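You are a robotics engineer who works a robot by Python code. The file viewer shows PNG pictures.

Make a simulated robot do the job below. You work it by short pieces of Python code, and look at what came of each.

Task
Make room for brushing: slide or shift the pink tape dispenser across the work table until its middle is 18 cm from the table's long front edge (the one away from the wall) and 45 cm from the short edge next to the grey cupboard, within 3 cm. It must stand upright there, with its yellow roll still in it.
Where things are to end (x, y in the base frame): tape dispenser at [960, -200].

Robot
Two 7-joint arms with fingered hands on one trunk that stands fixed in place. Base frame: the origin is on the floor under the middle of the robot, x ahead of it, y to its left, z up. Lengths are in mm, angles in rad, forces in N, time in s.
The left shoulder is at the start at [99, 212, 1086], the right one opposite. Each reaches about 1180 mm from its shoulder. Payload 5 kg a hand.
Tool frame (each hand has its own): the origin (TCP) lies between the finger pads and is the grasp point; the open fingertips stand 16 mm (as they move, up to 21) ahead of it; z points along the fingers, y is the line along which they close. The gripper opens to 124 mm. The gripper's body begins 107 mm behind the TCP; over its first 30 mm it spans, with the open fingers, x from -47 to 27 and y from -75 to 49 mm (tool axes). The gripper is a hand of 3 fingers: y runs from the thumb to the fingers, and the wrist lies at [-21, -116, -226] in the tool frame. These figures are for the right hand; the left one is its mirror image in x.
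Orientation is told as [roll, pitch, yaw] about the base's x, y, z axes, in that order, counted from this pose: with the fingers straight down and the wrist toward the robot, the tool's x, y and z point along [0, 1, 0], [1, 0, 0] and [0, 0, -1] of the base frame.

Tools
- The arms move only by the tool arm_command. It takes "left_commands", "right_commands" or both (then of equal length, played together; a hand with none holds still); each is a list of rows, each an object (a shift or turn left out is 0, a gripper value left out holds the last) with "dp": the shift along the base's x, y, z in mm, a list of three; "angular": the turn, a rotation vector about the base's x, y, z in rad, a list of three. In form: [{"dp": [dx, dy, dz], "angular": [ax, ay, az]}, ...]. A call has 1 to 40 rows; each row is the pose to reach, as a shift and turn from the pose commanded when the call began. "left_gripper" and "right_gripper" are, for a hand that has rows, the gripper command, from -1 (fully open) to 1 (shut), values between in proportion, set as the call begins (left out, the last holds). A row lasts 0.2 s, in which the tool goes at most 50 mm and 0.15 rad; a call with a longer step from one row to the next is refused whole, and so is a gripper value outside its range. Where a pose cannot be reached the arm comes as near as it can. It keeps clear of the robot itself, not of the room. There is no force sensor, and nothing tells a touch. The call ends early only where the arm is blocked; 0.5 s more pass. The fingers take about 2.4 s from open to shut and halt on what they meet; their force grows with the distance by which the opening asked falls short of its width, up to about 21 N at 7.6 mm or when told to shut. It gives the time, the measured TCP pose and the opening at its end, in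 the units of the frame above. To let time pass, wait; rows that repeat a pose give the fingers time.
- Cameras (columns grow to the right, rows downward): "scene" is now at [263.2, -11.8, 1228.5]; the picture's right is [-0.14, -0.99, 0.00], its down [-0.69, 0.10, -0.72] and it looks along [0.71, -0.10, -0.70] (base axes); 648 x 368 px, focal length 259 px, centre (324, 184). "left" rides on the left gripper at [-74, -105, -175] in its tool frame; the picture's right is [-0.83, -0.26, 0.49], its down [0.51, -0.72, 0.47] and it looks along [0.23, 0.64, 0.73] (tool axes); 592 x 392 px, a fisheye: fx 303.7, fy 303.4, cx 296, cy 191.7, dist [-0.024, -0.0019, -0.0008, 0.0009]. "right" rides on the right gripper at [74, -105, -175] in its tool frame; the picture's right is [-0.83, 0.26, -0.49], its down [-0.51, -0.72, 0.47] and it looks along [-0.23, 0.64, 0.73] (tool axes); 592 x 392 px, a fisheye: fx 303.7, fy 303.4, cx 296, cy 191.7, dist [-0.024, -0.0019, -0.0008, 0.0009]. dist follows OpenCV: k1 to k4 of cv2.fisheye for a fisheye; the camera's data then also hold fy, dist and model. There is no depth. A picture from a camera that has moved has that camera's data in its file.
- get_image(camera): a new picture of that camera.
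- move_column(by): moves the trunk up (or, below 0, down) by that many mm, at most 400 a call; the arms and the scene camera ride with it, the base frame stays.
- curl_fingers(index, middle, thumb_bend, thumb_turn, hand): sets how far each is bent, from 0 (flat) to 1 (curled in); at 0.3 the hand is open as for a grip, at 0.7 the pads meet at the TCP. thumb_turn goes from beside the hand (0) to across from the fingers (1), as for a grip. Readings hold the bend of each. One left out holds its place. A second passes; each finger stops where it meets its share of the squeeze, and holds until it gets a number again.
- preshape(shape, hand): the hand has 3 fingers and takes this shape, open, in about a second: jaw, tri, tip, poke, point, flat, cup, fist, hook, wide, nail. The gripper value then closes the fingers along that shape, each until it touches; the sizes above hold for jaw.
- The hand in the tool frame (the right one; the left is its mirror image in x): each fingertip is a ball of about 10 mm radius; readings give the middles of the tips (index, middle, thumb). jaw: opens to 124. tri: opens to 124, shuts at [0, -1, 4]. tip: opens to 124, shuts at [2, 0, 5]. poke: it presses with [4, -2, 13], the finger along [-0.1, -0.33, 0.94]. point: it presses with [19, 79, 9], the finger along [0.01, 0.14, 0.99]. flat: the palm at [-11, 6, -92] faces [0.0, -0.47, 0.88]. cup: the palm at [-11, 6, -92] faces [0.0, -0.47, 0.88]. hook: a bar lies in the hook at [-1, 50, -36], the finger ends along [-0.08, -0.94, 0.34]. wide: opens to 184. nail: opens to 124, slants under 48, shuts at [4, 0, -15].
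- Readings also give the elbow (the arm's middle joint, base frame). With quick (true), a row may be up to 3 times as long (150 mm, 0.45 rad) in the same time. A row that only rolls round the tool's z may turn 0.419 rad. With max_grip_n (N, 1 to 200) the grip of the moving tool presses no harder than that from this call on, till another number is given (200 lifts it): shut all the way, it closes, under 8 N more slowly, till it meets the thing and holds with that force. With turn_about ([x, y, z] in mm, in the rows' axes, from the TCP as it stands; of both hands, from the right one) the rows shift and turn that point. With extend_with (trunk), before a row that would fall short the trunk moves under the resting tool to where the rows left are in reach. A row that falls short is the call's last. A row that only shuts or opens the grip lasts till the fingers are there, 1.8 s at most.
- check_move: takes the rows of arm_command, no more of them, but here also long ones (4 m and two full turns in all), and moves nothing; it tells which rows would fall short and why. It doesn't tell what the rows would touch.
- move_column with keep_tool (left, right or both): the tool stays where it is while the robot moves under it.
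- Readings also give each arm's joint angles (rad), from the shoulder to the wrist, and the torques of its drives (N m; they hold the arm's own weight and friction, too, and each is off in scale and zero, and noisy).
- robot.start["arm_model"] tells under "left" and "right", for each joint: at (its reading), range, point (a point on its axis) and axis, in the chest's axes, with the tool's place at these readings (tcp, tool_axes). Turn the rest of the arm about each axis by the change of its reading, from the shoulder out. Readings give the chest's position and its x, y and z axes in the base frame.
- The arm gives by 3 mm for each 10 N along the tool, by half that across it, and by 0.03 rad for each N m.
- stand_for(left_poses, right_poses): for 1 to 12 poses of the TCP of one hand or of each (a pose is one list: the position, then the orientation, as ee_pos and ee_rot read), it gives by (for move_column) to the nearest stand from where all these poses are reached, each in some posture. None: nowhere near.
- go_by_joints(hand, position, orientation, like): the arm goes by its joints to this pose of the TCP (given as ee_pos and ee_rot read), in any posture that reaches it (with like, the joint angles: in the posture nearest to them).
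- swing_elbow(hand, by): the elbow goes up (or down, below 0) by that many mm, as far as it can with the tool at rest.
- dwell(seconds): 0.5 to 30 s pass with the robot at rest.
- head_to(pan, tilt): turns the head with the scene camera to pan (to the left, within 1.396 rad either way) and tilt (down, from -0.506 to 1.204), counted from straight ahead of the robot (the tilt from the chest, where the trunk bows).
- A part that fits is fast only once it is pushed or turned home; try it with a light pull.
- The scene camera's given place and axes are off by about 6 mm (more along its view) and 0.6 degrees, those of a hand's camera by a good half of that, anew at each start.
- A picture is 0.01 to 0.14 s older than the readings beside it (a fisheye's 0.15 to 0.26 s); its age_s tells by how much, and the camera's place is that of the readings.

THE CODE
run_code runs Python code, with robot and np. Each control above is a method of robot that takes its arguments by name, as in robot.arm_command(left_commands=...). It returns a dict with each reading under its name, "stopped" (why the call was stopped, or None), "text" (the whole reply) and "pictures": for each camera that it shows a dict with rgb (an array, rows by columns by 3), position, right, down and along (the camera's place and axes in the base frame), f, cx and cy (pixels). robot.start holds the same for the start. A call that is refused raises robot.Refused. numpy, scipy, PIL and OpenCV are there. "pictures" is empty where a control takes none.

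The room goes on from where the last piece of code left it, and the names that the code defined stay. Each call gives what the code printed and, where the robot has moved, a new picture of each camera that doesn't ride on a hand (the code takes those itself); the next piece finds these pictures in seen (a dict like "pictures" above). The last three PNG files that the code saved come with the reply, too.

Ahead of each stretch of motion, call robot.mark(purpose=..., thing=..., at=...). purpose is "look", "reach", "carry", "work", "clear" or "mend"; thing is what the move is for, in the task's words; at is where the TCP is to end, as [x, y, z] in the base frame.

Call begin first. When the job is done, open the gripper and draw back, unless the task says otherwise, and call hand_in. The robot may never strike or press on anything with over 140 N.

Request:
begin()

```text
The code runs in /workdir/runs/start0.
t: 0.0
left_ee_pos: [732.5, 221.8, 918.6]
left_ee_rot: [0.001, 0.001, -0.002]
left_opening: 123.5
left_shape: jaw
left_bend: [0.3, 0.3, 0.3, 0.97]
left_fingertips: [[-8.6, 71.3, 4.3], [15.9, 71.2, 5.1], [0.3, -72.6, 2.2]]
left_joint angles: [1.422, 0.609, -0.379, 2.101, 0.667, -1.923, 0.627]
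left_joint torques: [33.21, 13.55, 9.45, 6.42, -0.28, 1.39, -0.19]
left_elbow: [407.4, 476.3, 829.9]
right_ee_pos: [717.2, -340.4, 1010.6]
right_ee_rot: [0.001, -0.001, 0.0]
right_opening: 123.6
right_shape: jaw
right_bend: [0.3, 0.3, 0.3, 0.97]
right_fingertips: [[8.9, 70.8, 4.5], [-15.7, 71.9, 5.3], [0.2, -71.5, 1.0]]
right_joint angles: [1.716, 1.068, -0.611, 2.039, -2.026, 1.672, -2.44]
right_joint torques: [33.95, 10.19, 14.75, 2.3, -0.61, -1.08, 0.38]
right_elbow: [330.3, -622.1, 999.9]
trunk travel left (down, up): [-275.0, 288.0]
chest position: [82.2, 1.2, 1098.3]
chest axes: [[0.8074, -0.0002, -0.59], [0.0002, 1.0, 0.0], [0.59, -0.0001, 0.8074]]
head pan, tilt: [-0.136, 0.77]
at 0 s; pictures: scene
```

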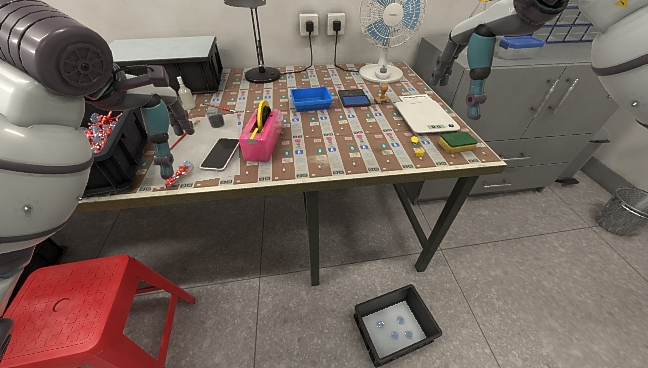

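```python
from PIL import Image
import cv2
print(robot.start.keys())
pics={}
for c in ['scene','left','right']:
    r=robot.get_image(camera=c)
    p=r['pictures'][c]; pics[c]=p
    print(c,{k:v for k,v in p.items() if k!='rgb'})
    Image.fromarray(p['rgb']).resize((p['rgb'].shape[1]*2,p['rgb'].shape[0]*2),Image.LANCZOS).save(f'{c}0.png')
print(robot.start['arm_model'])
```

```text
dict_keys(['stopped', 'text', 't', 'left_ee_pos', 'left_ee_rot', 'left_opening', 'left_shape', 'left_bend', 'left_fingertips', 'left_joint angles', 'left_joint torques', 'left_elbow', 'right_ee_pos', 'right_ee_rot', 'right_opening', 'right_shape', 'right_bend', 'right_fingertips', 'right_joint angles', 'right_joint torques', 'right_elbow', 'trunk travel left (down, up)', 'chest position', 'chest axes', 'head pan, tilt', 'pictures', 'arm_model'])
scene {'position': array([ 263.2,  -11.8, 1228.5]), 'right': array([-0.1367, -0.9906,  0.    ]), 'down': array([-0.6899,  0.0952, -0.7176]), 'along': array([ 0.7109, -0.0981, -0.6964]), 'f': 259.1, 'cx': 324.0, 'cy': 184.0, 'age_s': 0.029}
left {'position': array([ 627.9,  146.5, 1093.3]), 'right': array([-0.2615, -0.8295, -0.4935]), 'down': array([-0.7206,  0.508 , -0.4719]), 'along': array([ 0.642 ,  0.2322, -0.7306]), 'f': 303.7, 'cx': 296.0, 'cy': 191.7, 'fy': 303.4, 'dist': array([-0.024 , -0.0019, -0.0008,  0.0009]), 'model': 'fisheye', 'age_s': 0.221}
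right {'position': array([ 609.6, -267. , 1185.2]), 'right': array([ 0.2642, -0.8304,  0.4906]), 'down': array([-0.7212, -0.5078, -0.4712]), 'along': array([ 0.6404, -0.2293, -0.733 ]), 'f': 303.7, 'cx': 296.0, 'cy': 191.7, 'fy': 303.4, 'dist': array([-0.024 , -0.0019, -0.0008,  0.0009]), 'model': 'fisheye', 'age_s': 0.223}
{'left': {'at': [1.42192, 0.60982, -0.37804, 2.1005, 0.66637, -1.9237, 0.62727], 'range': [[-1.15192, 2.96706], [-0.40143, 2.56563], [-2.56563, 2.56563], [0.03491, 2.51327], [-2.86234, 2.86234], [-2.00713, 2.00713], [-3.00197, 3.00197]], 'point': [[20.0, 127.9, 0.0], [20.0, 211.7, 0.0], [136.3, 293.9, -17.4], [420.3, 474.8, -26.3], [436.1, 409.3, 103.0], [403.0, 244.0, 351.5], [455.6, 244.0, 335.5]], 'axis': [[0.0, -1.0, 0.0], [0.1483, 0.0, 0.9889], [-0.8107, -0.5727, 0.1216], [0.4716, -0.7618, -0.444], [0.1103, 0.5505, -0.8275], [-0.1701, -0.8098, -0.5615], [-0.957, -0.0001, 0.2901]], 'slides': [False, False, False, False, False, False, False], 'tcp': [629.5, 222.6, 237.7], 'tool_axes': [[-0.0002, 1.0, -0.0004], [0.8076, 0.0004, 0.5897], [0.5897, -0.0002, -0.8076]]}, 'right': {'at': [1.71618, 1.06849, -0.61104, 2.03802, -2.02598, 1.67168, -2.44084], 'range': [[-1.15192, 2.96706], [-0.40143, 2.56563], [-2.56563, 2.56563], [0.03491, 2.51327], [-2.86234, 2.86234], [-2.00713, 2.00713], [-3.00197, 3.00197]], 'point': [[20.0, -128.0, 0.0], [20.0, -211.7, 0.0], [88.4, -337.5, 10.0], [261.5, -621.1, 65.1], [300.4, -554.1, 188.6], [337.5, -361.5, 416.0], [390.2, -361.5, 400.1]], 'axis': [[0.0, -1.0, 0.0], [0.1449, 0.0, -0.9894], [0.4764, -0.8765, 0.0698], [-0.7934, -0.3943, 0.4637], [0.1237, 0.6414, 0.7572], [-0.1865, 0.7644, -0.6171], [0.9572, -0.0001, -0.2894]], 'slides': [False, False, False, False, False, False, False], 'tcp': [564.1, -340.2, 302.3], 'tool_axes':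 [[0.0001, 1.0, 0.0001], [0.8072, -0.0002, 0.5903], [0.5903, 0.0, -0.8072]]}}
at 0 s; pictures: scene0.png, left0.png, right0.png
```

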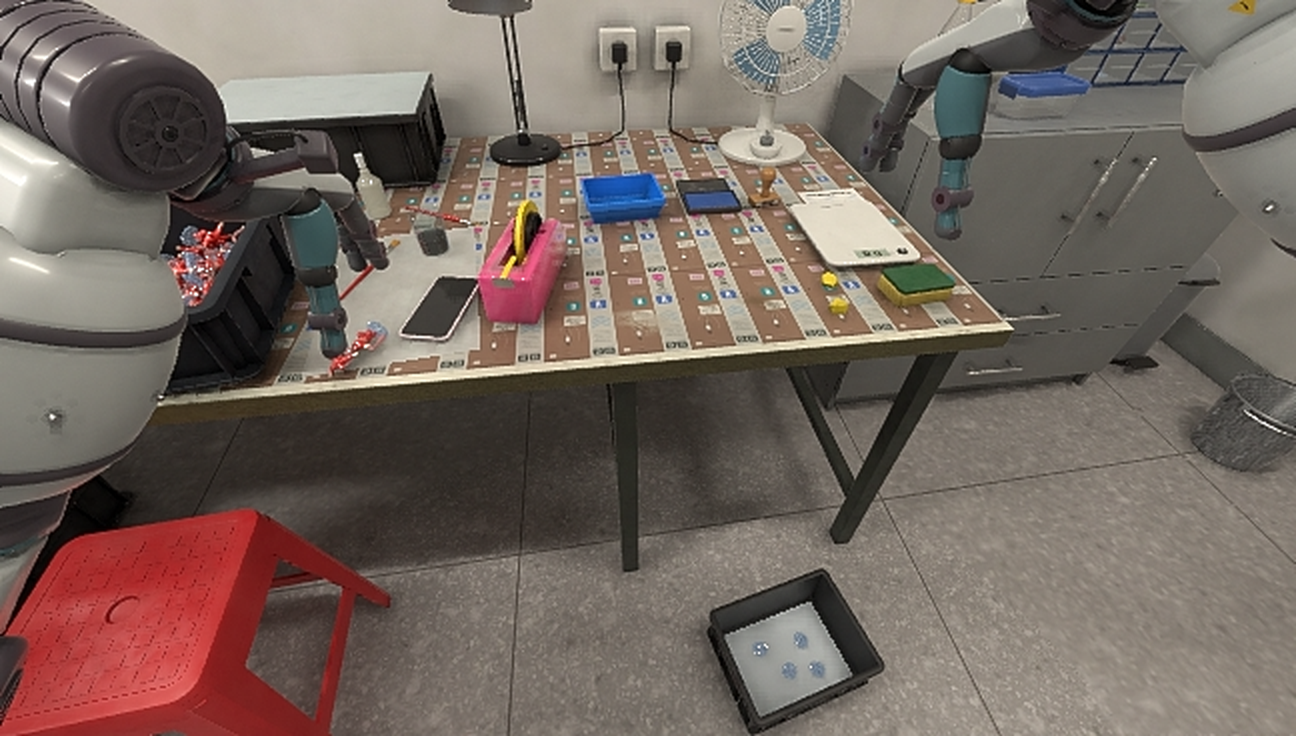

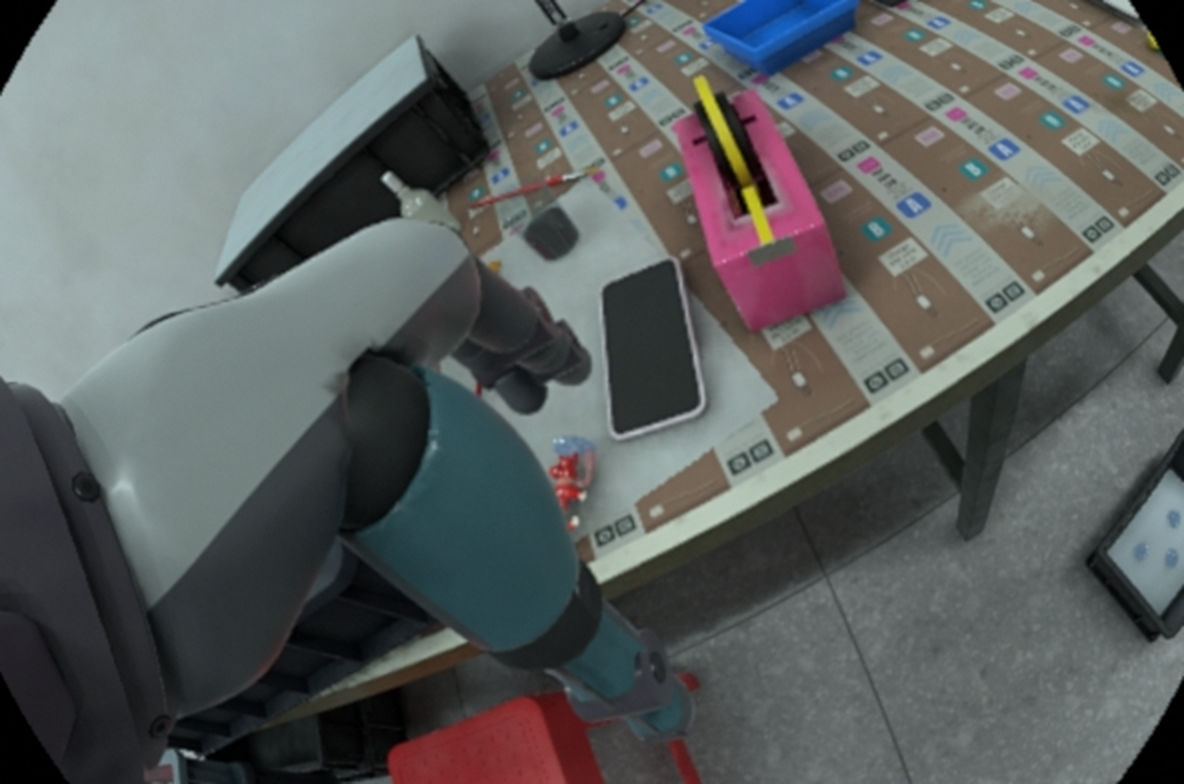

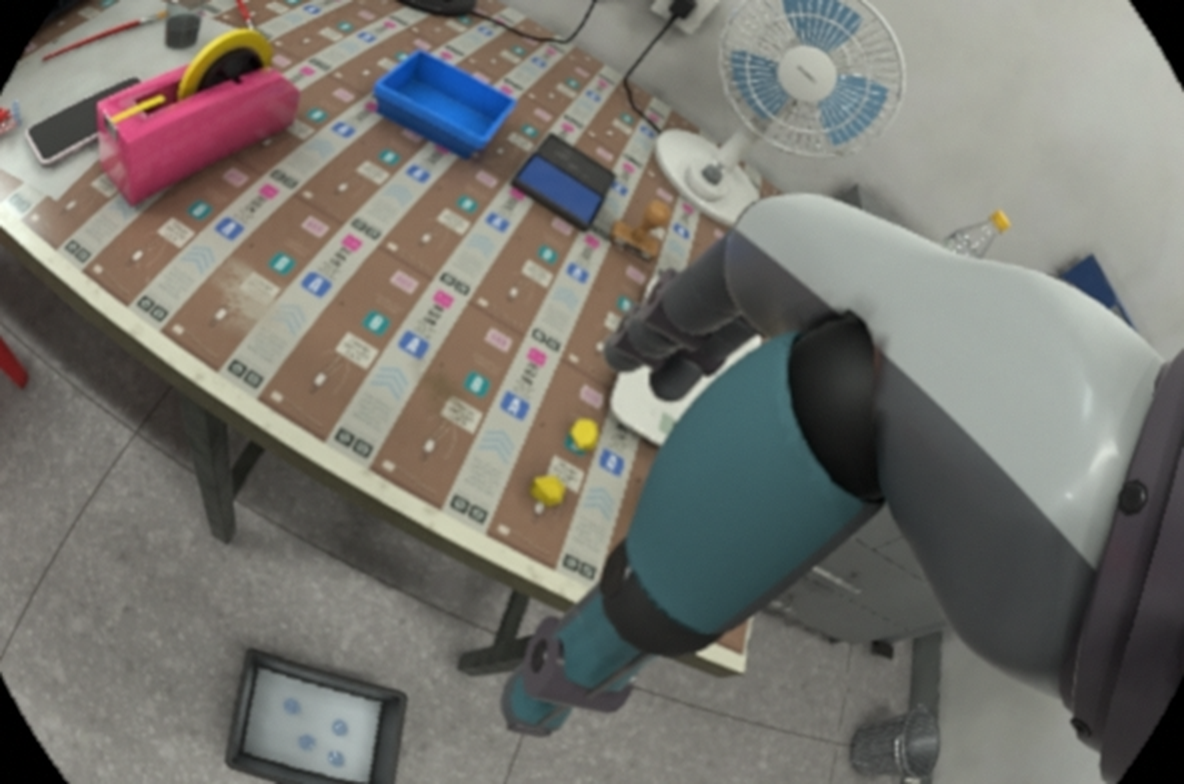

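```python
def ray(p,u,v):
    x=(u-p['cx'])/p['f']; y=(v-p['cy'])/p.get('fy',p['f'])
    if p.get('model')=='fisheye':
        rd=np.hypot(x,y); th=rd; k=p['dist']
        for _ in range(20):
            th=rd/(1+k[0]*th**2+k[1]*th**4+k[2]*th**6+k[3]*th**8)
        d=np.array([x/rd*np.sin(th),y/rd*np.sin(th),np.cos(th)])
    else: d=np.array([x,y,1.])
    w=d[0]*np.array(p['right'])+d[1]*np.array(p['down'])+d[2]*np.array(p['along'])
    return np.array(p['position'],float),w/np.linalg.norm(w)
def proj(p,X):
    d=np.array(X,float)-p['position']; x,y,z=d@p['right'],d@p['down'],d@p['along']
    if p.get('model')=='fisheye':
        r=np.hypot(x,y); th=np.arctan2(r,z); k=p['dist']
        rd=th*(1+k[0]*th**2+k[1]*th**4+k[2]*th**6+k[3]*th**8)
        return np.array([p['cx']+p['f']*rd*x/r,p['cy']+p['fy']*rd*y/r])
    return np.array([p['cx']+p['f']*x/z,p['cy']+p['f']*y/z])
def tri(obs):
    A=np.zeros((3,3));b=np.zeros(3);R=[]
    for p,u,v in obs:
        o,d=ray(p,u,v);M=np.eye(3)-np.outer(d,d);A+=M;b+=M@o;R.append((o,M))
    X=np.linalg.solve(A,b)
    return X.round(1),[round(float(np.linalg.norm(M@(X-o))),1) for o,M in R]
def onz(p,u,v,z):
    o,d=ray(p,u,v);return (o+d*(z-o[2])/d[2]).round(1)
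def crop(p,box,s,name,pts=None):
    x0,y0,x1,y1=box
    im=np.array(Image.fromarray(p['rgb']).crop(box).resize(((x1-x0)*s,(y1-y0)*s),Image.BICUBIC)).copy()
    for x in range((x0//10+1)*10,x1,10):
        X=int((x-x0+.5)*s);cv2.line(im,(X,0),(X,8),(0,255,0),1);cv2.putText(im,str(x),(X-12,20),0,.4,(0,255,0),1)
    for y in range((y0//10+1)*10,y1,10):
        Y=int((y-y0+.5)*s);cv2.line(im,(0,Y),(8,Y),(0,255,0),1);cv2.putText(im,str(y),(10,Y+4),0,.4,(0,255,0),1)
    if pts is not None:
        for X in pts:
            u,v=proj(p,X);cv2.circle(im,(int((u-x0+.5)*s),int((v-y0+.5)*s)),3,(0,255,255),-1)
    Image.fromarray(im).save(name)
crop(pics['scene'],(190,80,340,190),8,'a.png')
crop(pics['left'],(290,20,460,220),6,'b.png')
crop(pics['right'],(0,0,180,140),7,'c.png')
```

```text
at 0 s; pictures: a.png, b.png, c.png
```

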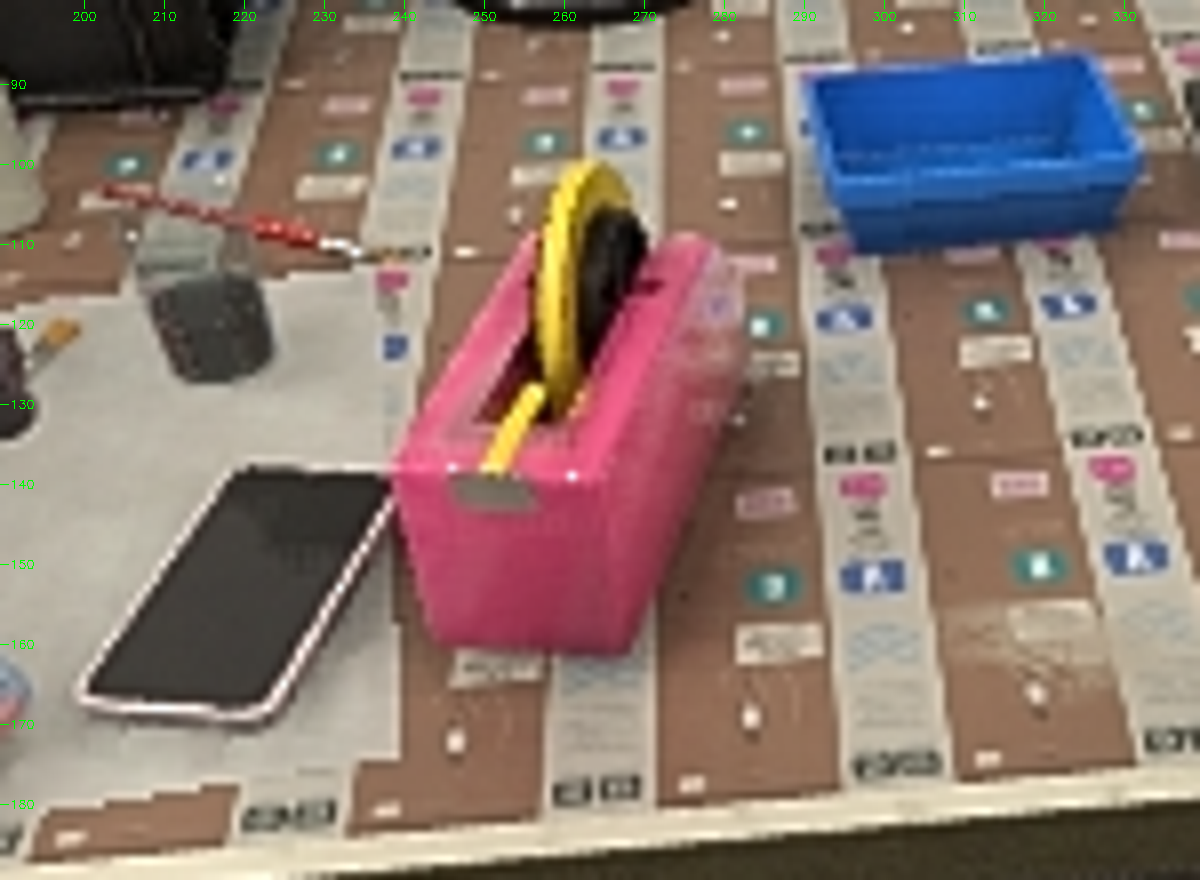

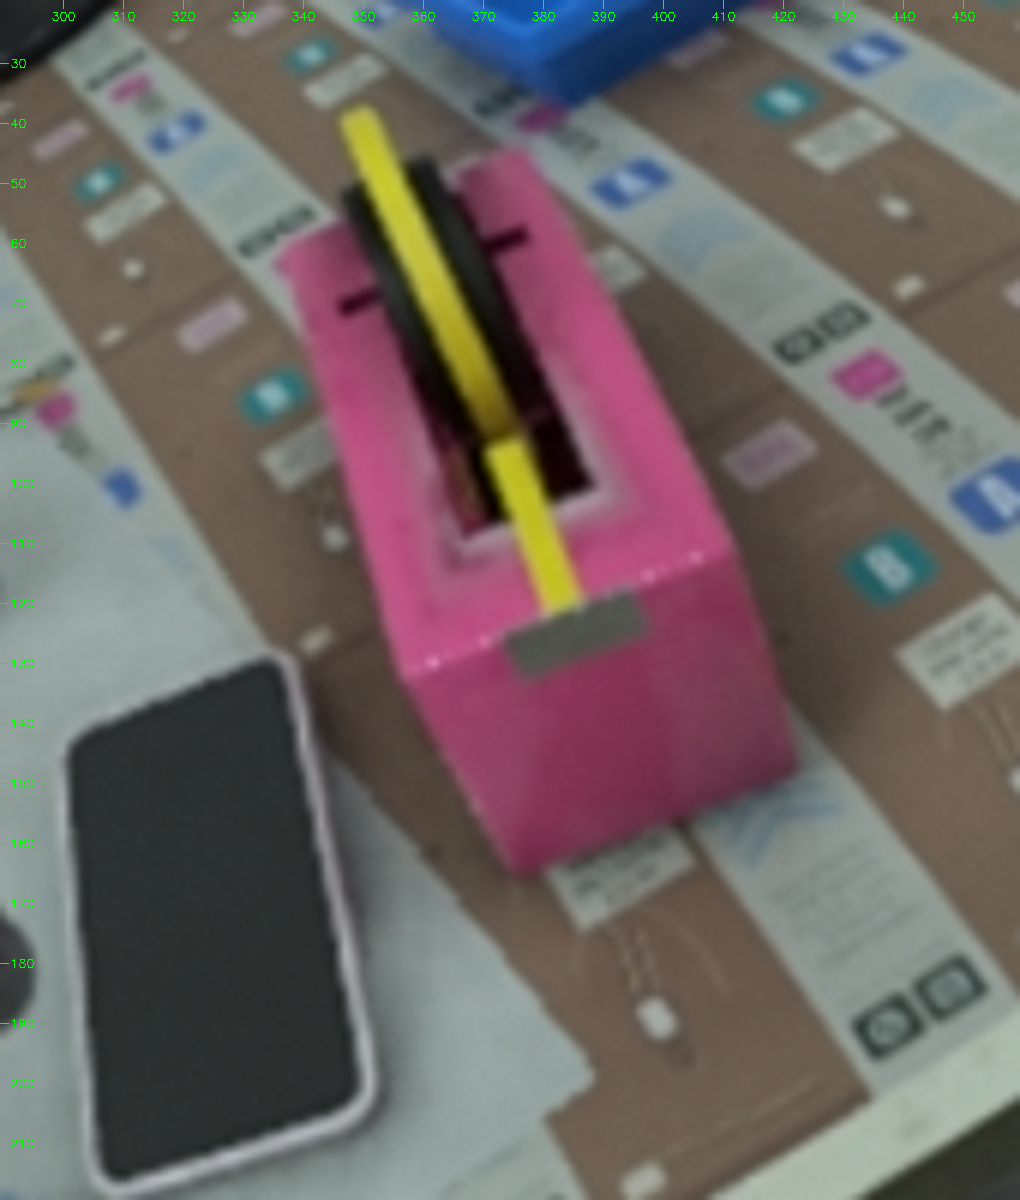

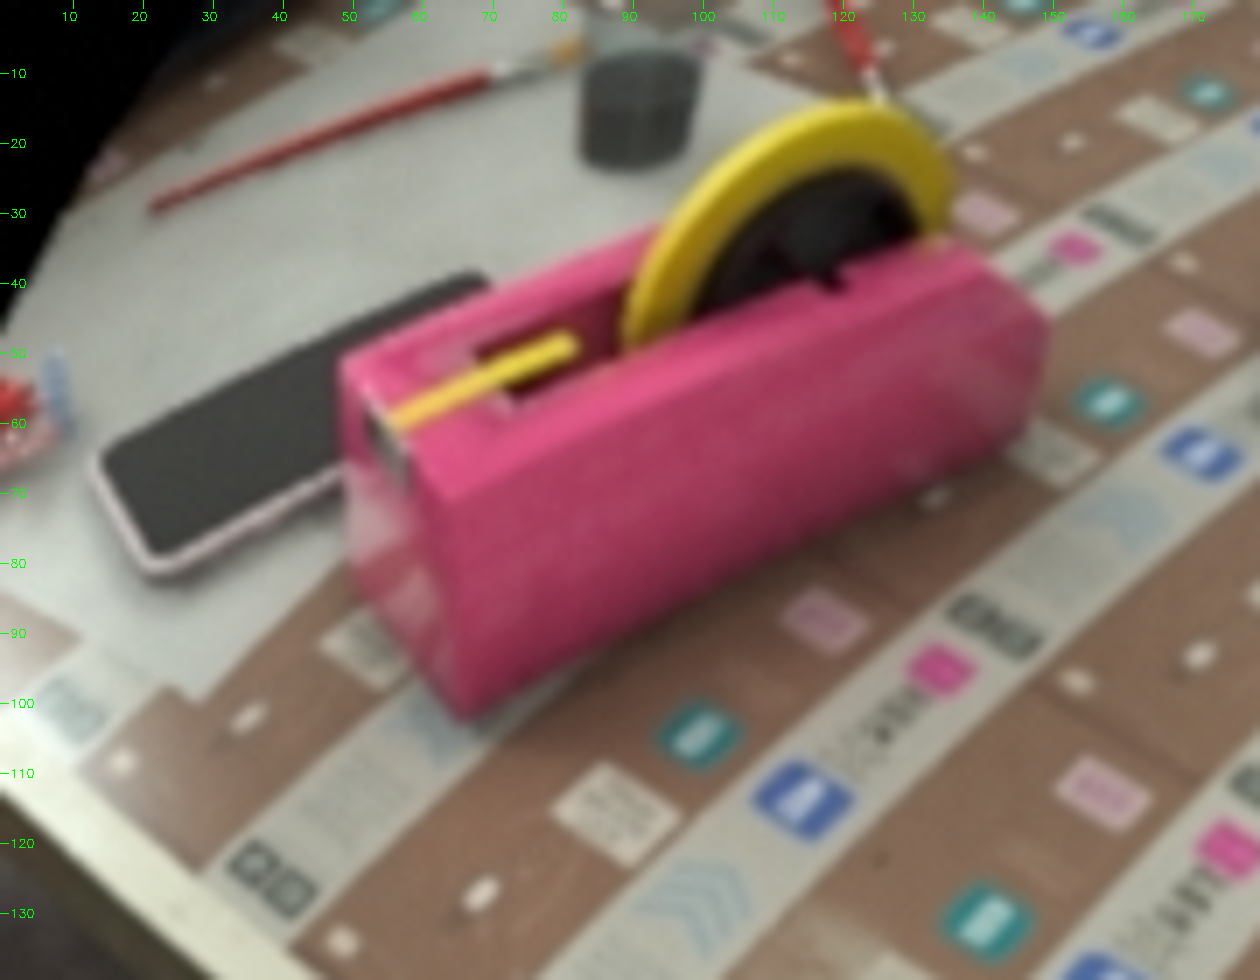

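```python
S,L,R=pics['scene'],pics['left'],pics['right']
P={
'B':[(S,286,152.6),(L,437.5,114.3),(R,99.5,104.6)],
'A':[(S,298.5,151.5),(L,456.3,101.5),(R,114.3,114)],
'B2':[(S,319.3,150),(L,972/2-.5,169/2-.5),(R,140.6,131.4)],
'mouse':[(S,283.3,169),(L,923/2-.5,301/2-.5),(R,68.2,127.2)],
'top_fl':[(S,239,137.7),(L,357,132),(R,48.2,51)],
'top_fr':[(S,265,139),(L,411.5,110),(R,63,70)],
'bot_fr':[(S,268,161),(L,423,147.5),(R,66,102.5)],
'bot_fl':[(S,244.3,160.3),(L,375.5,165.3),(R,51,81.5)],
'top_br':[(S,277.5,109),(L,376.5,44.5),(R,137,34.5)],
'top_bl':[(S,256,109),(L,336,62)],
'slot_r':[(S,272,115),(L,377,58.5),(R,120,41)],
'rear':[(S,283,116),(R,149.5,46)],
'rolltop':[(S,263,99.5),(L,349,38),(R,124,14.5)],
'phone1':[(S,199.5,166.5),(L,307,218),(R,12.5,66)],
'phone2':[(S,223,169.5),(L,351,204),(R,22,82)],
'phone3':[(L,337,128.5)],
}
T={}
for k,o in P.items():
    if len(o)>1:
        T[k]=tri(o)[0];print(k,tri(o), tri([x for x in o if x[0] is not S]) if len(o)==3 else '')
```

```text
B (array([917.4,  11.9, 745.9]), [7.3, 5.0, 5.3]) (array([916.1,   8.6, 752.1]), [2.8, 2.8])
A (array([918.3, -27. , 745.9]), [7.8, 5.3, 4.8]) (array([917.1, -30.2, 752.2]), [2.2, 2.2])
B2 (array([918.7, -91.9, 744.4]), [7.5, 4.9, 4.6]) (array([917.7, -94.5, 750.1]), [2.0, 2.0])
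mouse (array([840.7,  23.1, 746.5]), [7.0, 4.9, 4.5]) (array([840. ,  20.2, 753.4]), [1.8, 1.8])
top_fl (array([890.5, 135. , 830.1]), [6.3, 3.6, 6.5]) (array([889. , 132. , 836.1]), [3.6, 3.6])
top_fr (array([872. ,  64.7, 832.2]), [6.5, 3.0, 6.4]) (array([871.3,  63. , 837.8]), [3.2, 3.2])
bot_fr (array([875.1,  65.7, 752.6]), [6.8, 4.9, 5.5]) (array([873.8,  62.3, 759.2]), [3.0, 3.0])
bot_fl (array([893.5, 136.5, 750.6]), [8.0, 5.3, 7.6]) (array([891. , 131.9, 760. ]), [4.0, 4.0])
top_br (array([1031. ,   27.8,  835.5]), [7.9, 4.9, 9.9]) (array([1029.6,   25.5,  841. ]), [6.5, 6.5])
top_bl (array([1033.9,   95.8,  835.5]), [4.6, 4.6]) 
slot_r (array([1001.5,   44.8,  830.4]), [6.7, 4.1, 6.7]) (array([1000.2,   42.1,  835.1]), [4.1, 4.1])
rear (array([1087. ,   22.1,  780.6]), [9.7, 9.7]) 
rolltop (array([1023.7,   65.1,  872.4]), [7.9, 4.6, 7.2]) (array([1022.3,   61.8,  877.2]), [4.3, 4.3])
phone1 (array([870.2, 256.8, 756.1]), [5.7, 5.2, 4.0]) (array([866.7, 249.3, 765.3]), [1.7, 1.7])
phone2 (array([854.5, 192.1, 753.3]), [6.9, 5.0, 5.4]) (array([851.9, 186.4, 763.2]), [1.9, 1.9])
at 0 s; pictures: none, as the robot has not moved
```

```python
def projv(p,X):
    d=X-p['position']; x,y,z=d@p['right'],d@p['down'],d@p['along']
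    if p.get('model')=='fisheye':
        r=np.hypot(x,y); th=np.arctan2(r,z); k=p['dist']
        rd=th*(1+k[0]*th**2+k[1]*th**4+k[2]*th**6+k[3]*th**8)
        return p['cx']+p['f']*rd*x/r,p['cy']+p['fy']*rd*y/r
    return p['cx']+p['f']*x/z,p['cy']+p['f']*y/z
def ortho(p,z,name,xr=(720,1400),yr=(-720,380),s=1.2):
    xs=np.arange(xr[1],xr[0],-1/s);ys=np.arange(yr[1],yr[0],-1/s)
    Y,X=np.meshgrid(ys,xs);u,v=projv(p,np.stack([X,Y,np.full_like(X,z)],-1))
    im=cv2.remap(p['rgb'],u.astype('f4'),v.astype('f4'),cv2.INTER_CUBIC)
    for x in range((xr[0]//100+1)*100,xr[1],100):
        r=int((xr[1]-x)*s);cv2.line(im,(0,r),(im.shape[1],r),(0,255,0),1);cv2.putText(im,str(x),(2,r-3),0,.5,(0,255,0),1)
    for y in range((yr[0]//100+1)*100,yr[1],100):
        c=int((yr[1]-y)*s);cv2.line(im,(c,0),(c,im.shape[0]),(0,255,0),1);cv2.putText(im,str(y),(c+2,14),0,.5,(0,255,0),1)
    cv2.circle(im,(int((yr[1]+200)*s),int((xr[1]-960)*s)),int(30*s),(255,0,0),1)
    Image.fromarray(im).save(name)
ortho(S,750,'a.png');ortho(L,750,'b.png');ortho(R,750,'c.png')
```

```text
at 0 s; pictures: a.png, b.png, c.png
```

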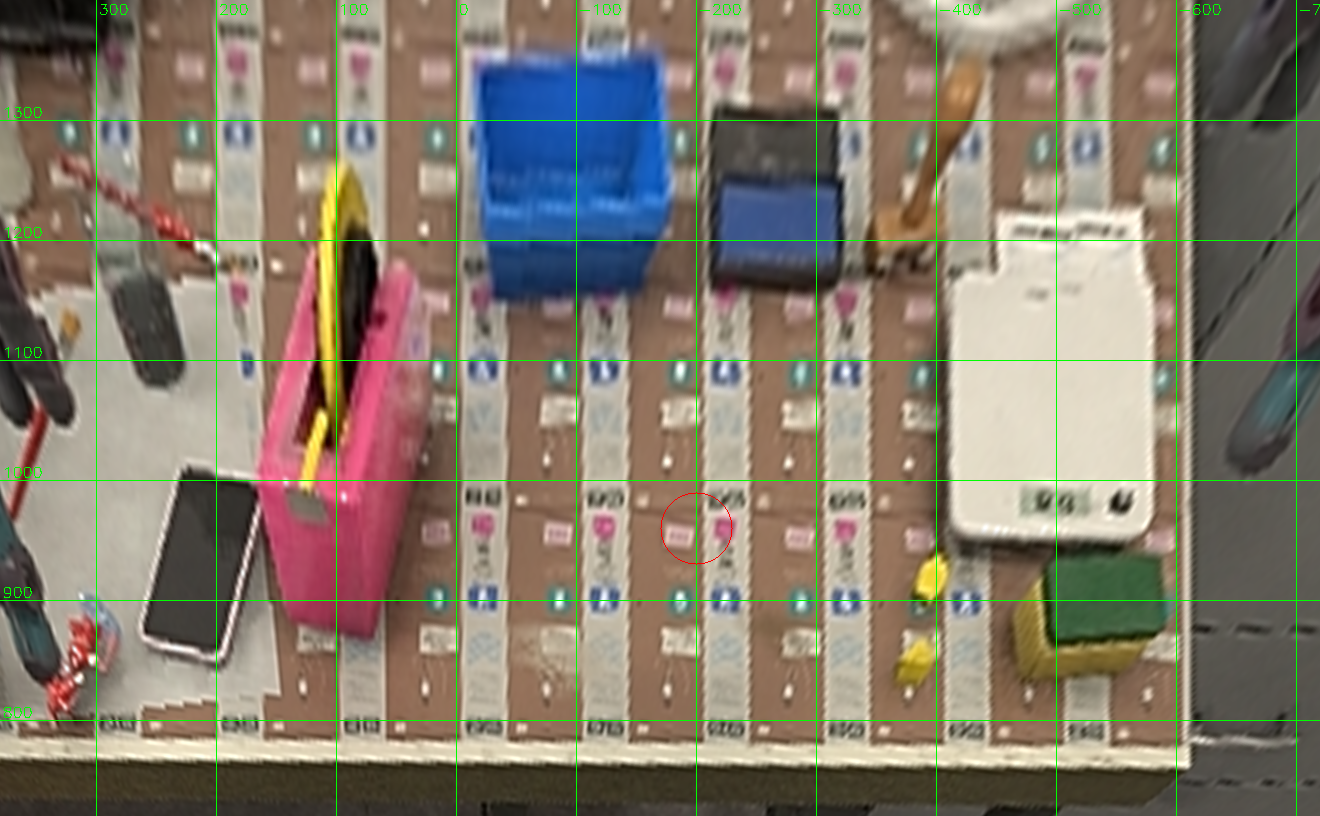

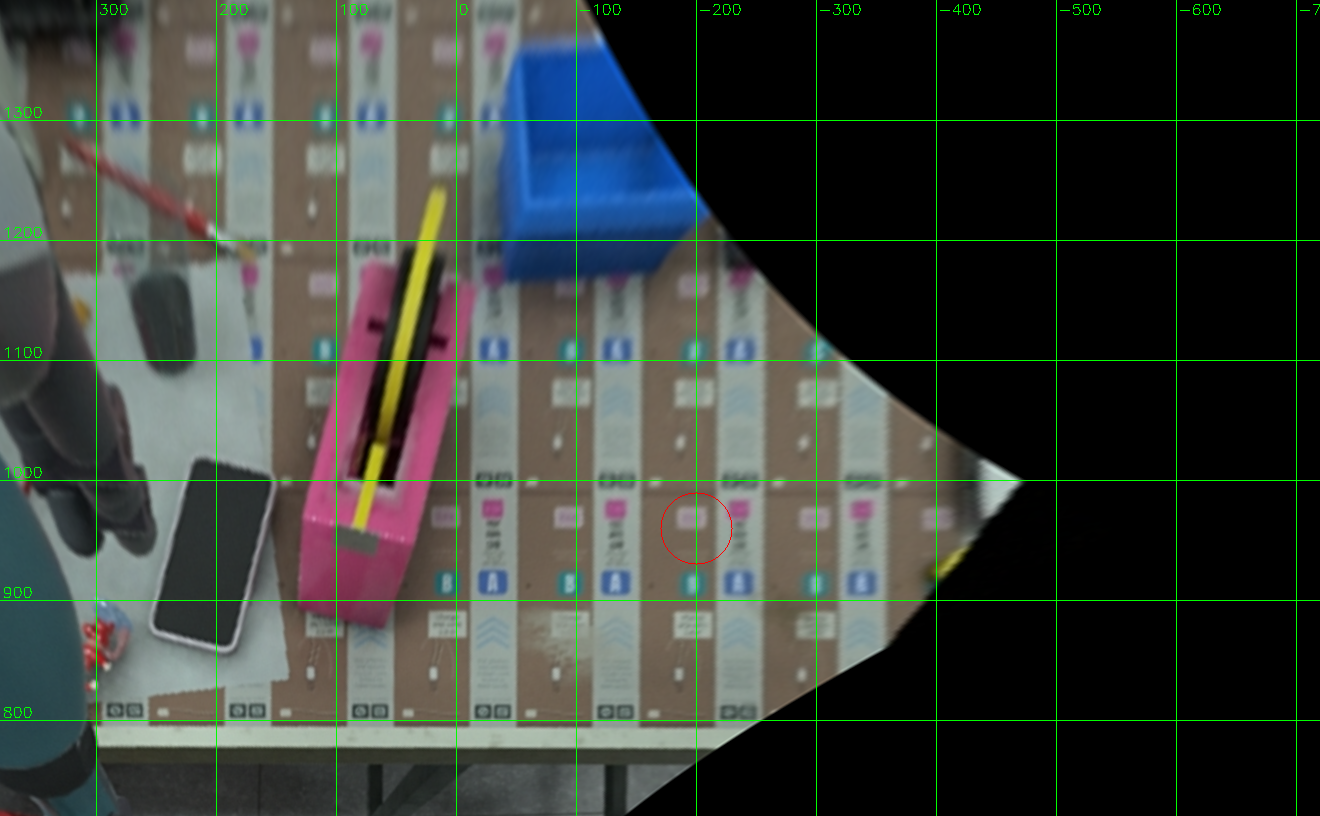

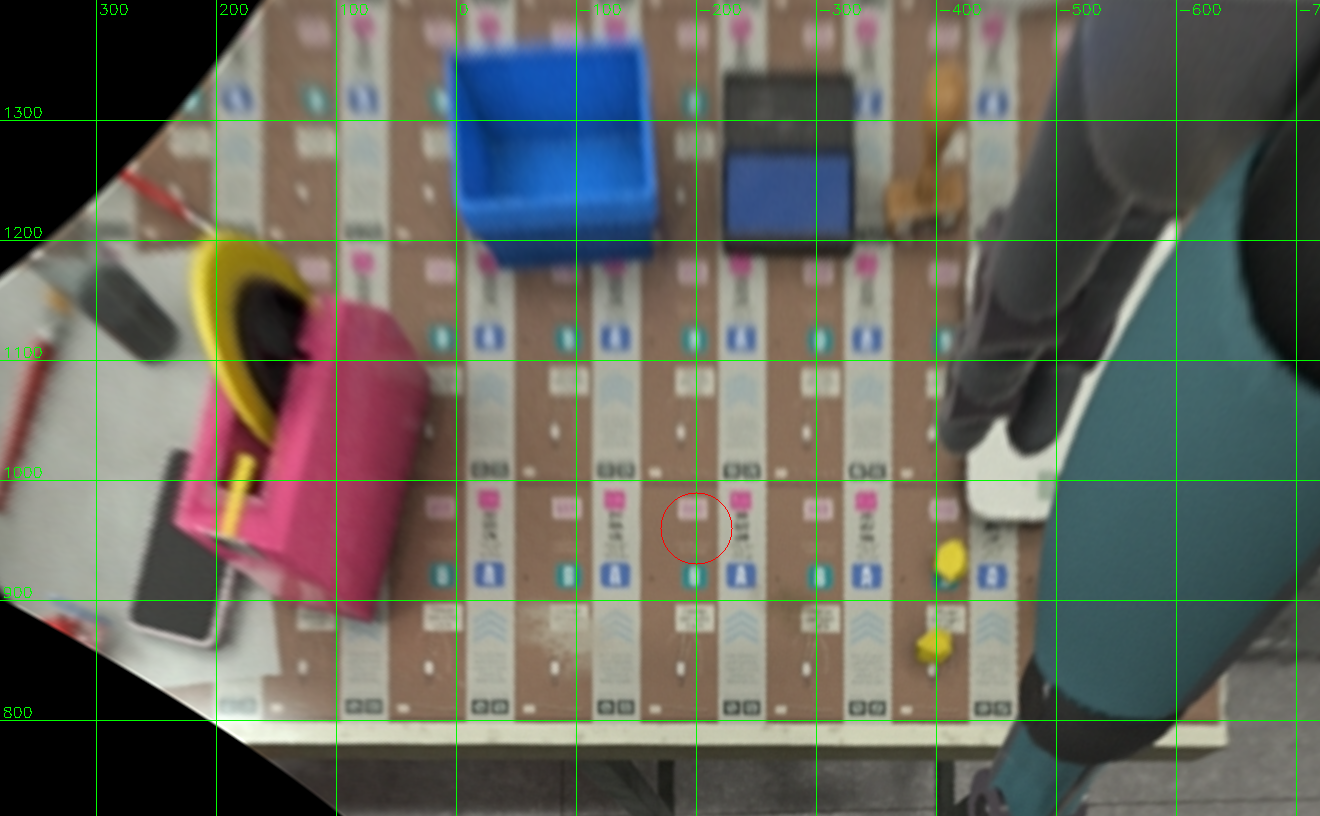

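```python
from scipy.optimize import least_squares
from scipy.spatial.transform import Rotation as Rot
def patch(p,c,h,z=750):
    xs=np.arange(-h,h+1.)+c[0];ys=np.arange(-h,h+1.)+c[1]
    Y,X=np.meshgrid(ys,xs);u,v=projv(p,np.stack([X,Y,np.full_like(X,z)],-1))
    if u.min()<0 or v.min()<0 or u.max()>p['rgb'].shape[1]-1 or v.max()>p['rgb'].shape[0]-1: return None
    return cv2.remap(p['rgb'],u.astype('f4'),v.astype('f4'),cv2.INTER_CUBIC)
def match(pa,pb,c,h=26,m=32):
    a=patch(pa,c,h);b=patch(pb,c,h+m)
    if a is None or b is None: return None
    r=cv2.matchTemplate(b,a,cv2.TM_CCOEFF_NORMED);_,s,_,l=cv2.minMaxLoc(r)
    return s,np.array([c[0]+l[1]-m,c[1]+l[0]-m,750.])
obs=[]
for x in [805,915,985,1110]:
    for y in [180,80,-20,-120,-220,-320]:
        if y>0 and x>850: continue
        c=(x,y);o={'R':proj(R,[x,y,750])}
        for n,p in (('L',L),('S',S)):
            m=match(R,p,c)
            if m and m[0]>.7:o[n]=proj(p,m[1])
        if len(o)>1: obs.append((c,o))
print(len(obs),sum('L' in o for c,o in obs))
def adj(p,q):
    p=dict(p);M=Rot.from_rotvec(q[3:]).as_matrix();p['position']=p['position']+q[:3]
    for k in('right','down','along'):p[k]=M@p[k]
    return p
def res(q):
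    C={'S':adj(S,q[0:6]),'L':adj(L,q[6:12]),'R':adj(R,q[12:18])};r=[]
    for i,(c,o) in enumerate(obs):
        X=[q[19+2*i],q[20+2*i],q[18]]
        for n,uv in o.items(): r+=list((proj(C[n],X)-uv)/.5)
    sg=np.array([6]*3+[.0105]*3+([3.3]*3+[.006]*3)*2)
    return np.r_[r,q[:18]/sg]
q0=np.r_[np.zeros(18),750,np.array([c for c,o in obs],float).ravel()]
s=least_squares(res,q0,loss='soft_l1',x_scale='jac');q=s.x
print(q[:18].reshape(3,6).round(4),'table z',q[18],np.abs(s.fun).max())
S2,L2,R2=adj(S,q[:6]),adj(L,q[6:12]),adj(R,q[12:18]);zt=q[18]
mp={id(S):S2,id(L):L2,id(R):R2}
for k,o in P.items():
    if len(o)>1:
        t=tri([(mp[id(p)],u,v) for p,u,v in o]);T[k]=t[0];print(k,t)
print('corner',onz(S2,506,162,zt),onz(R2,372,334,zt))
```

```text
17 11
[[ 8.7280e-01 -1.5569e+00  8.2118e+00 -9.3000e-03 -4.0000e-04 -4.7000e-03]
 [-4.5660e-01  5.7680e-01  1.2906e+00 -1.1000e-03  2.0000e-04  1.5000e-03]
 [ 1.9130e-01 -1.1230e-01 -4.5306e+00 -4.2000e-03  2.4000e-03 -1.0000e-03]] table z 747.2710270203156 1.372898293214199
B (array([917.9,   7.2, 747.2]), [0.7, 0.4, 0.4])
A (array([918.7, -31.8, 747.5]), [0.7, 0.5, 0.7])
B2 (array([918.6, -96.6, 746.7]), [0.5, 0.3, 0.8])
mouse (array([841.5,  18.3, 747.6]), [0.3, 0.4, 0.2])
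top_fl (array([891.6, 131. , 830.3]), [1.4, 1.3, 0.8])
top_fr (array([873.1,  60.5, 832.7]), [2.1, 1.4, 1.2])
bot_fr (array([875.9,  61.1, 753.4]), [0.4, 0.7, 0.4])
bot_fl (array([894.4, 132.1, 750.9]), [1.6, 0.7, 2.3])
top_br (array([1031.8,   23.6,  836.2]), [1.6, 2.8, 3.5])
top_bl (array([1060.5,   92. ,  825.1]), [0.0, 0.0])
slot_r (array([1002.3,   40.6,  831.1]), [1.2, 1.3, 0.4])
rear (array([1069.4,   10.1,  793.9]), [4.6, 4.6])
rolltop (array([1024.8,   61.3,  872.9]), [0.3, 0.7, 0.5])
phone1 (array([870.7, 252.3, 756.6]), [1.3, 0.3, 1.6])
phone2 (array([855.3, 187.7, 753.6]), [1.0, 0.8, 0.5])
corner [ 786.4 -645.7  747.3] [ 782.1 -644.   747.3]
at 0 s; pictures: none, as the robot has not moved
```

```python
yaw0=np.radians(-14.5);ax=np.array([np.cos(yaw0),np.sin(yaw0),0]);lat=np.array([-ax[1],ax[0],0]);F=np.array([883.5,96,zt])
def side(p,off,name,s=4,F=F,ax=ax,lat=lat):
    a=np.arange(-20,250,1/s);h=np.arange(170,-20,-1/s);A,H=np.meshgrid(a,h)
    X=F+A[...,None]*ax+off*lat+H[...,None]*np.array([0,0,1.]);u,v=projv(p,X)
    im=cv2.remap(p['rgb'],u.astype('f4'),v.astype('f4'),cv2.INTER_CUBIC)
    for t in range(0,250,20):
        c=int((t+20)*s);cv2.line(im,(c,0),(c,im.shape[0]),(0,255,0),1);cv2.putText(im,str(t),(c+2,14),0,.5,(0,255,0),1)
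    for t in range(0,170,20):
        r=int((170-t)*s);cv2.line(im,(0,r),(im.shape[1],r),(0,255,0),1);cv2.putText(im,str(t),(2,r-3),0,.5,(0,255,0),1)
    Image.fromarray(im).save(name)
side(R2,-36.5,'a.png');side(R2,-5,'b.png');ortho(L2,zt+84,'c.png',xr=(840,1120),yr=(-40,200),s=3)
```

```text
at 0 s; pictures: a.png, b.png, c.png
```

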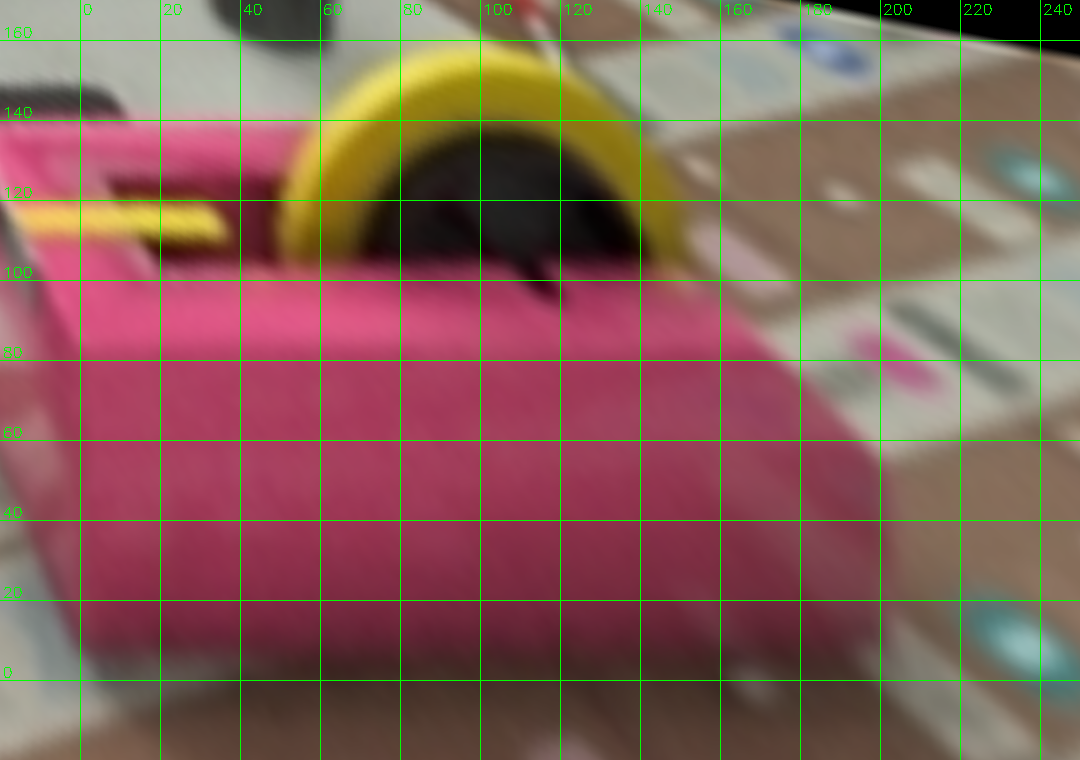

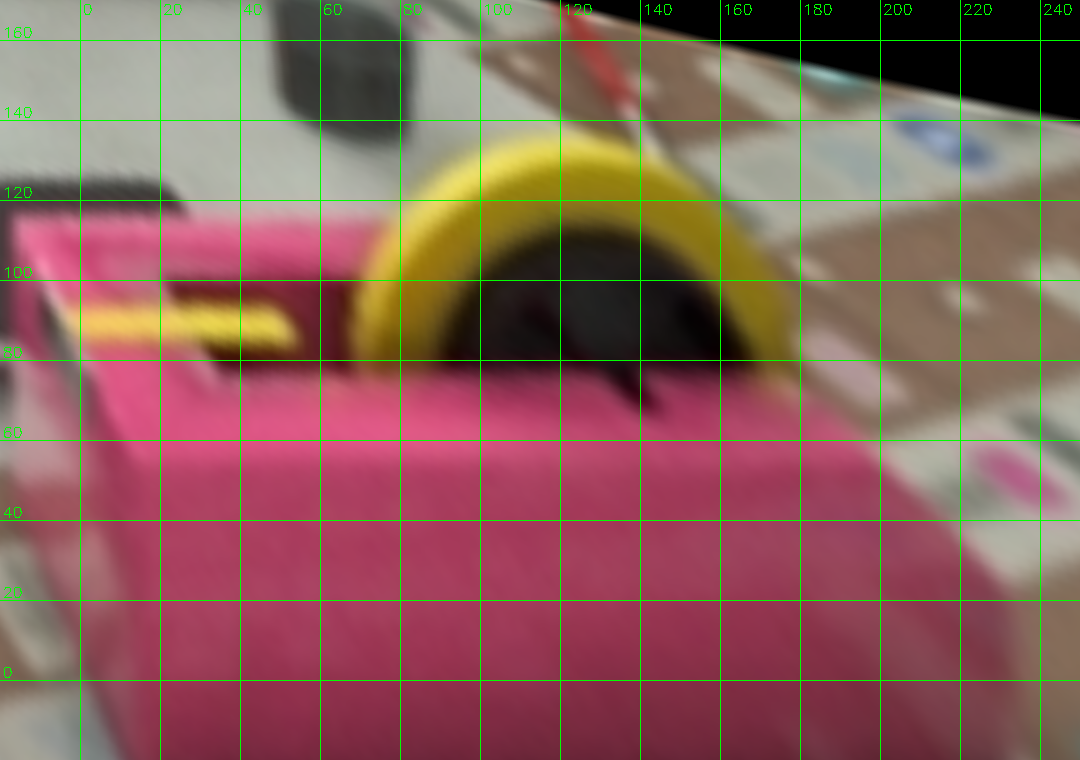

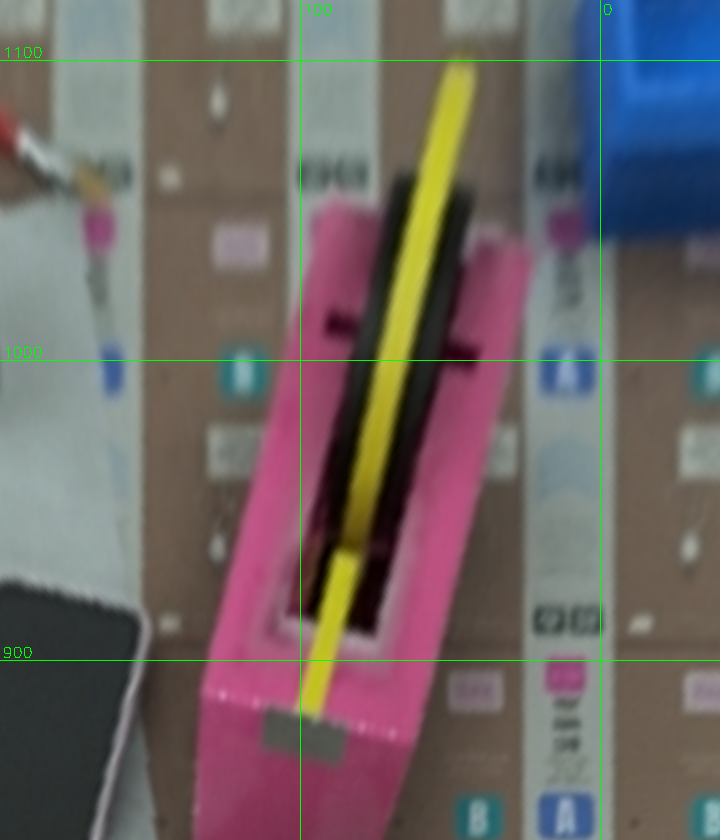

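```python
R0=np.array([[0,1,0],[1,0,0],[0,0,-1.]]).T
def Rof(rpy): return Rot.from_euler('xyz',rpy).as_matrix()@R0
def rpyof(M): return Rot.from_matrix(M@R0.T).as_euler('xyz')
tl=np.radians(25)
zg=np.sin(tl)*ax+np.cos(tl)*np.array([0,0,-1.]);yg=lat;Rg=np.c_[np.cross(yg,zg),yg,zg]
G=F+92*ax+np.array([0,0,48.]);PRE=G-110*zg
mid=F+102*ax;goal=np.array([961,-198,zt]);END=G+goal-mid
print(G,PRE,END,rpyof(Rg))
def path(pts,Ra,Rb,n,rot_end=1.):
    # Bezier through control points, eased
    from math import comb
    pts=np.array(pts,float);k=len(pts)-1;rv=Rot.from_matrix(Rb@Ra.T).as_rotvec();rows=[]
    tt=np.linspace(0,1,400);B=sum(comb(k,i)*((1-tt)**(k-i)*tt**i)[:,None]*pts[i] for i in range(k+1))
    sl=np.r_[0,np.cumsum(np.linalg.norm(np.diff(B,axis=0),axis=1))];sl/=sl[-1]
    v=np.minimum(1,np.minimum(np.arange(1,n+1),np.arange(n,0,-1))/3.);u=np.cumsum(v)/v.sum()
    for w in u:
        X=np.array([np.interp(w,sl,B[:,j]) for j in range(3)])
        rows.append({'dp':(X-pts[0]).tolist(),'angular':(rv*min(1,w/rot_end)).tolist()})
    return rows
st=robot.start;p0=np.array(st['right_ee_pos']);Rs=Rof(st['right_ee_rot'])
rows=path([p0,[800,-100,1000],PRE-70*zg,PRE],Rs,Rg,14)
print([ (np.array(r['dp'])+p0).round().tolist() for r in rows])
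rv=rows[-1]['angular']
full=rows+[{'dp':(X-p0).tolist(),'angular':rv} for X in (G,(G+END)/2,END,END-130*zg)]
print(robot.check_move(right_commands=full)['text'])
print(np.abs(np.diff([[0,0,0]]+[r['dp'] for r in rows],axis=0)).max(),np.linalg.norm(np.diff([r['dp'] for r in rows],axis=0),axis=1).max(),np.linalg.norm(rv)/12)
```

```text
[972.56958291  72.96503963 795.27102702] [927.5623269   84.60470746 894.96488359] [ 951.3185236  -195.49619996  795.27102702] [-0.43633231  0.          1.31772359]
[[722.0, -327.0, 1010.0], [731.0, -301.0, 1009.0], [746.0, -261.0, 1006.0], [761.0, -222.0, 1002.0], [776.0, -183.0, 998.0], [793.0, -144.0, 993.0], [809.0, -105.0, 987.0], [827.0, -68.0, 980.0], [845.0, -30.0, 971.0], [864.0, 6.0, 961.0], [884.0, 40.0, 947.0], [906.0, 70.0, 927.0], [921.0, 83.0, 907.0], [928.0, 85.0, 895.0]]
right hand would fall short: row 11, 12, 13, 14, 15, 16, 17, 18 (row 11: joint 7 at its end (1 is at the shoulder); short by 24.0 mm and 0.07 rad; another posture of the arm reaches the last pose; with extend_with the robot looks for a place from which the rows are in reach)
right fingertips at the last pose, as now bent (base frame): [[909.0, -111.0, 904.0], [932.0, -116.0, 914.0], [880.0, -251.0, 910.0]]
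39.60508227616202 42.27838245038829 0.11482139196878731
at 0 s; pictures: scene
```

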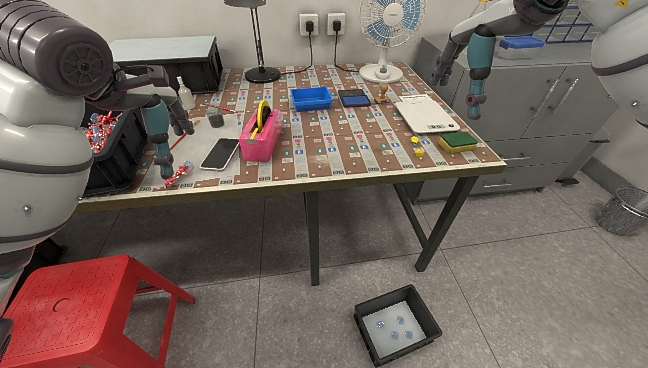

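```python
ygL=-lat;RgL=np.c_[np.cross(ygL,zg),ygL,zg]
p0=np.array(st['left_ee_pos']);Rs=Rof(st['left_ee_rot'])
print(rpyof(RgL))
rows=path([p0,[790,170,960],PRE-70*zg,PRE],Rs,RgL,15)
print([ (np.array(r['dp'])+p0).round().tolist() for r in rows])
rv=rows[-1]['angular']
full=rows+[{'dp':(X-p0).tolist(),'angular':rv} for X in (G,(G+END)/2,END,END-130*zg)]
c=robot.check_move(left_commands=full);print(c['text']);print({k:v for k,v in c.items() if k not in('text','pictures')})
print(np.linalg.norm(rv)/13)
```

```text
[ 0.43633231  0.         -1.82386907]
[[737.0, 218.0, 922.0], [746.0, 210.0, 927.0], [761.0, 198.0, 934.0], [776.0, 185.0, 939.0], [791.0, 173.0, 943.0], [807.0, 161.0, 946.0], [823.0, 149.0, 947.0], [840.0, 138.0, 946.0], [856.0, 126.0, 944.0], [872.0, 115.0, 940.0], [888.0, 105.0, 934.0], [904.0, 96.0, 924.0], [917.0, 89.0, 912.0], [925.0, 86.0, 901.0], [928.0, 85.0, 895.0]]
every row is in reach
left fingertips at the last pose, as now bent (base frame): [[873.0, -248.0, 906.0], [895.0, -254.0, 915.0], [916.0, -111.0, 911.0]]
{'stopped': None, 'every row is in reach': '', 'left fingertips at the last pose, as now bent (base frame)': [[873.0, -248.0, 906.0], [895.0, -254.0, 915.0], [916.0, -111.0, 911.0]]}
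0.14295716292729618
at 0 s; pictures: scene
```

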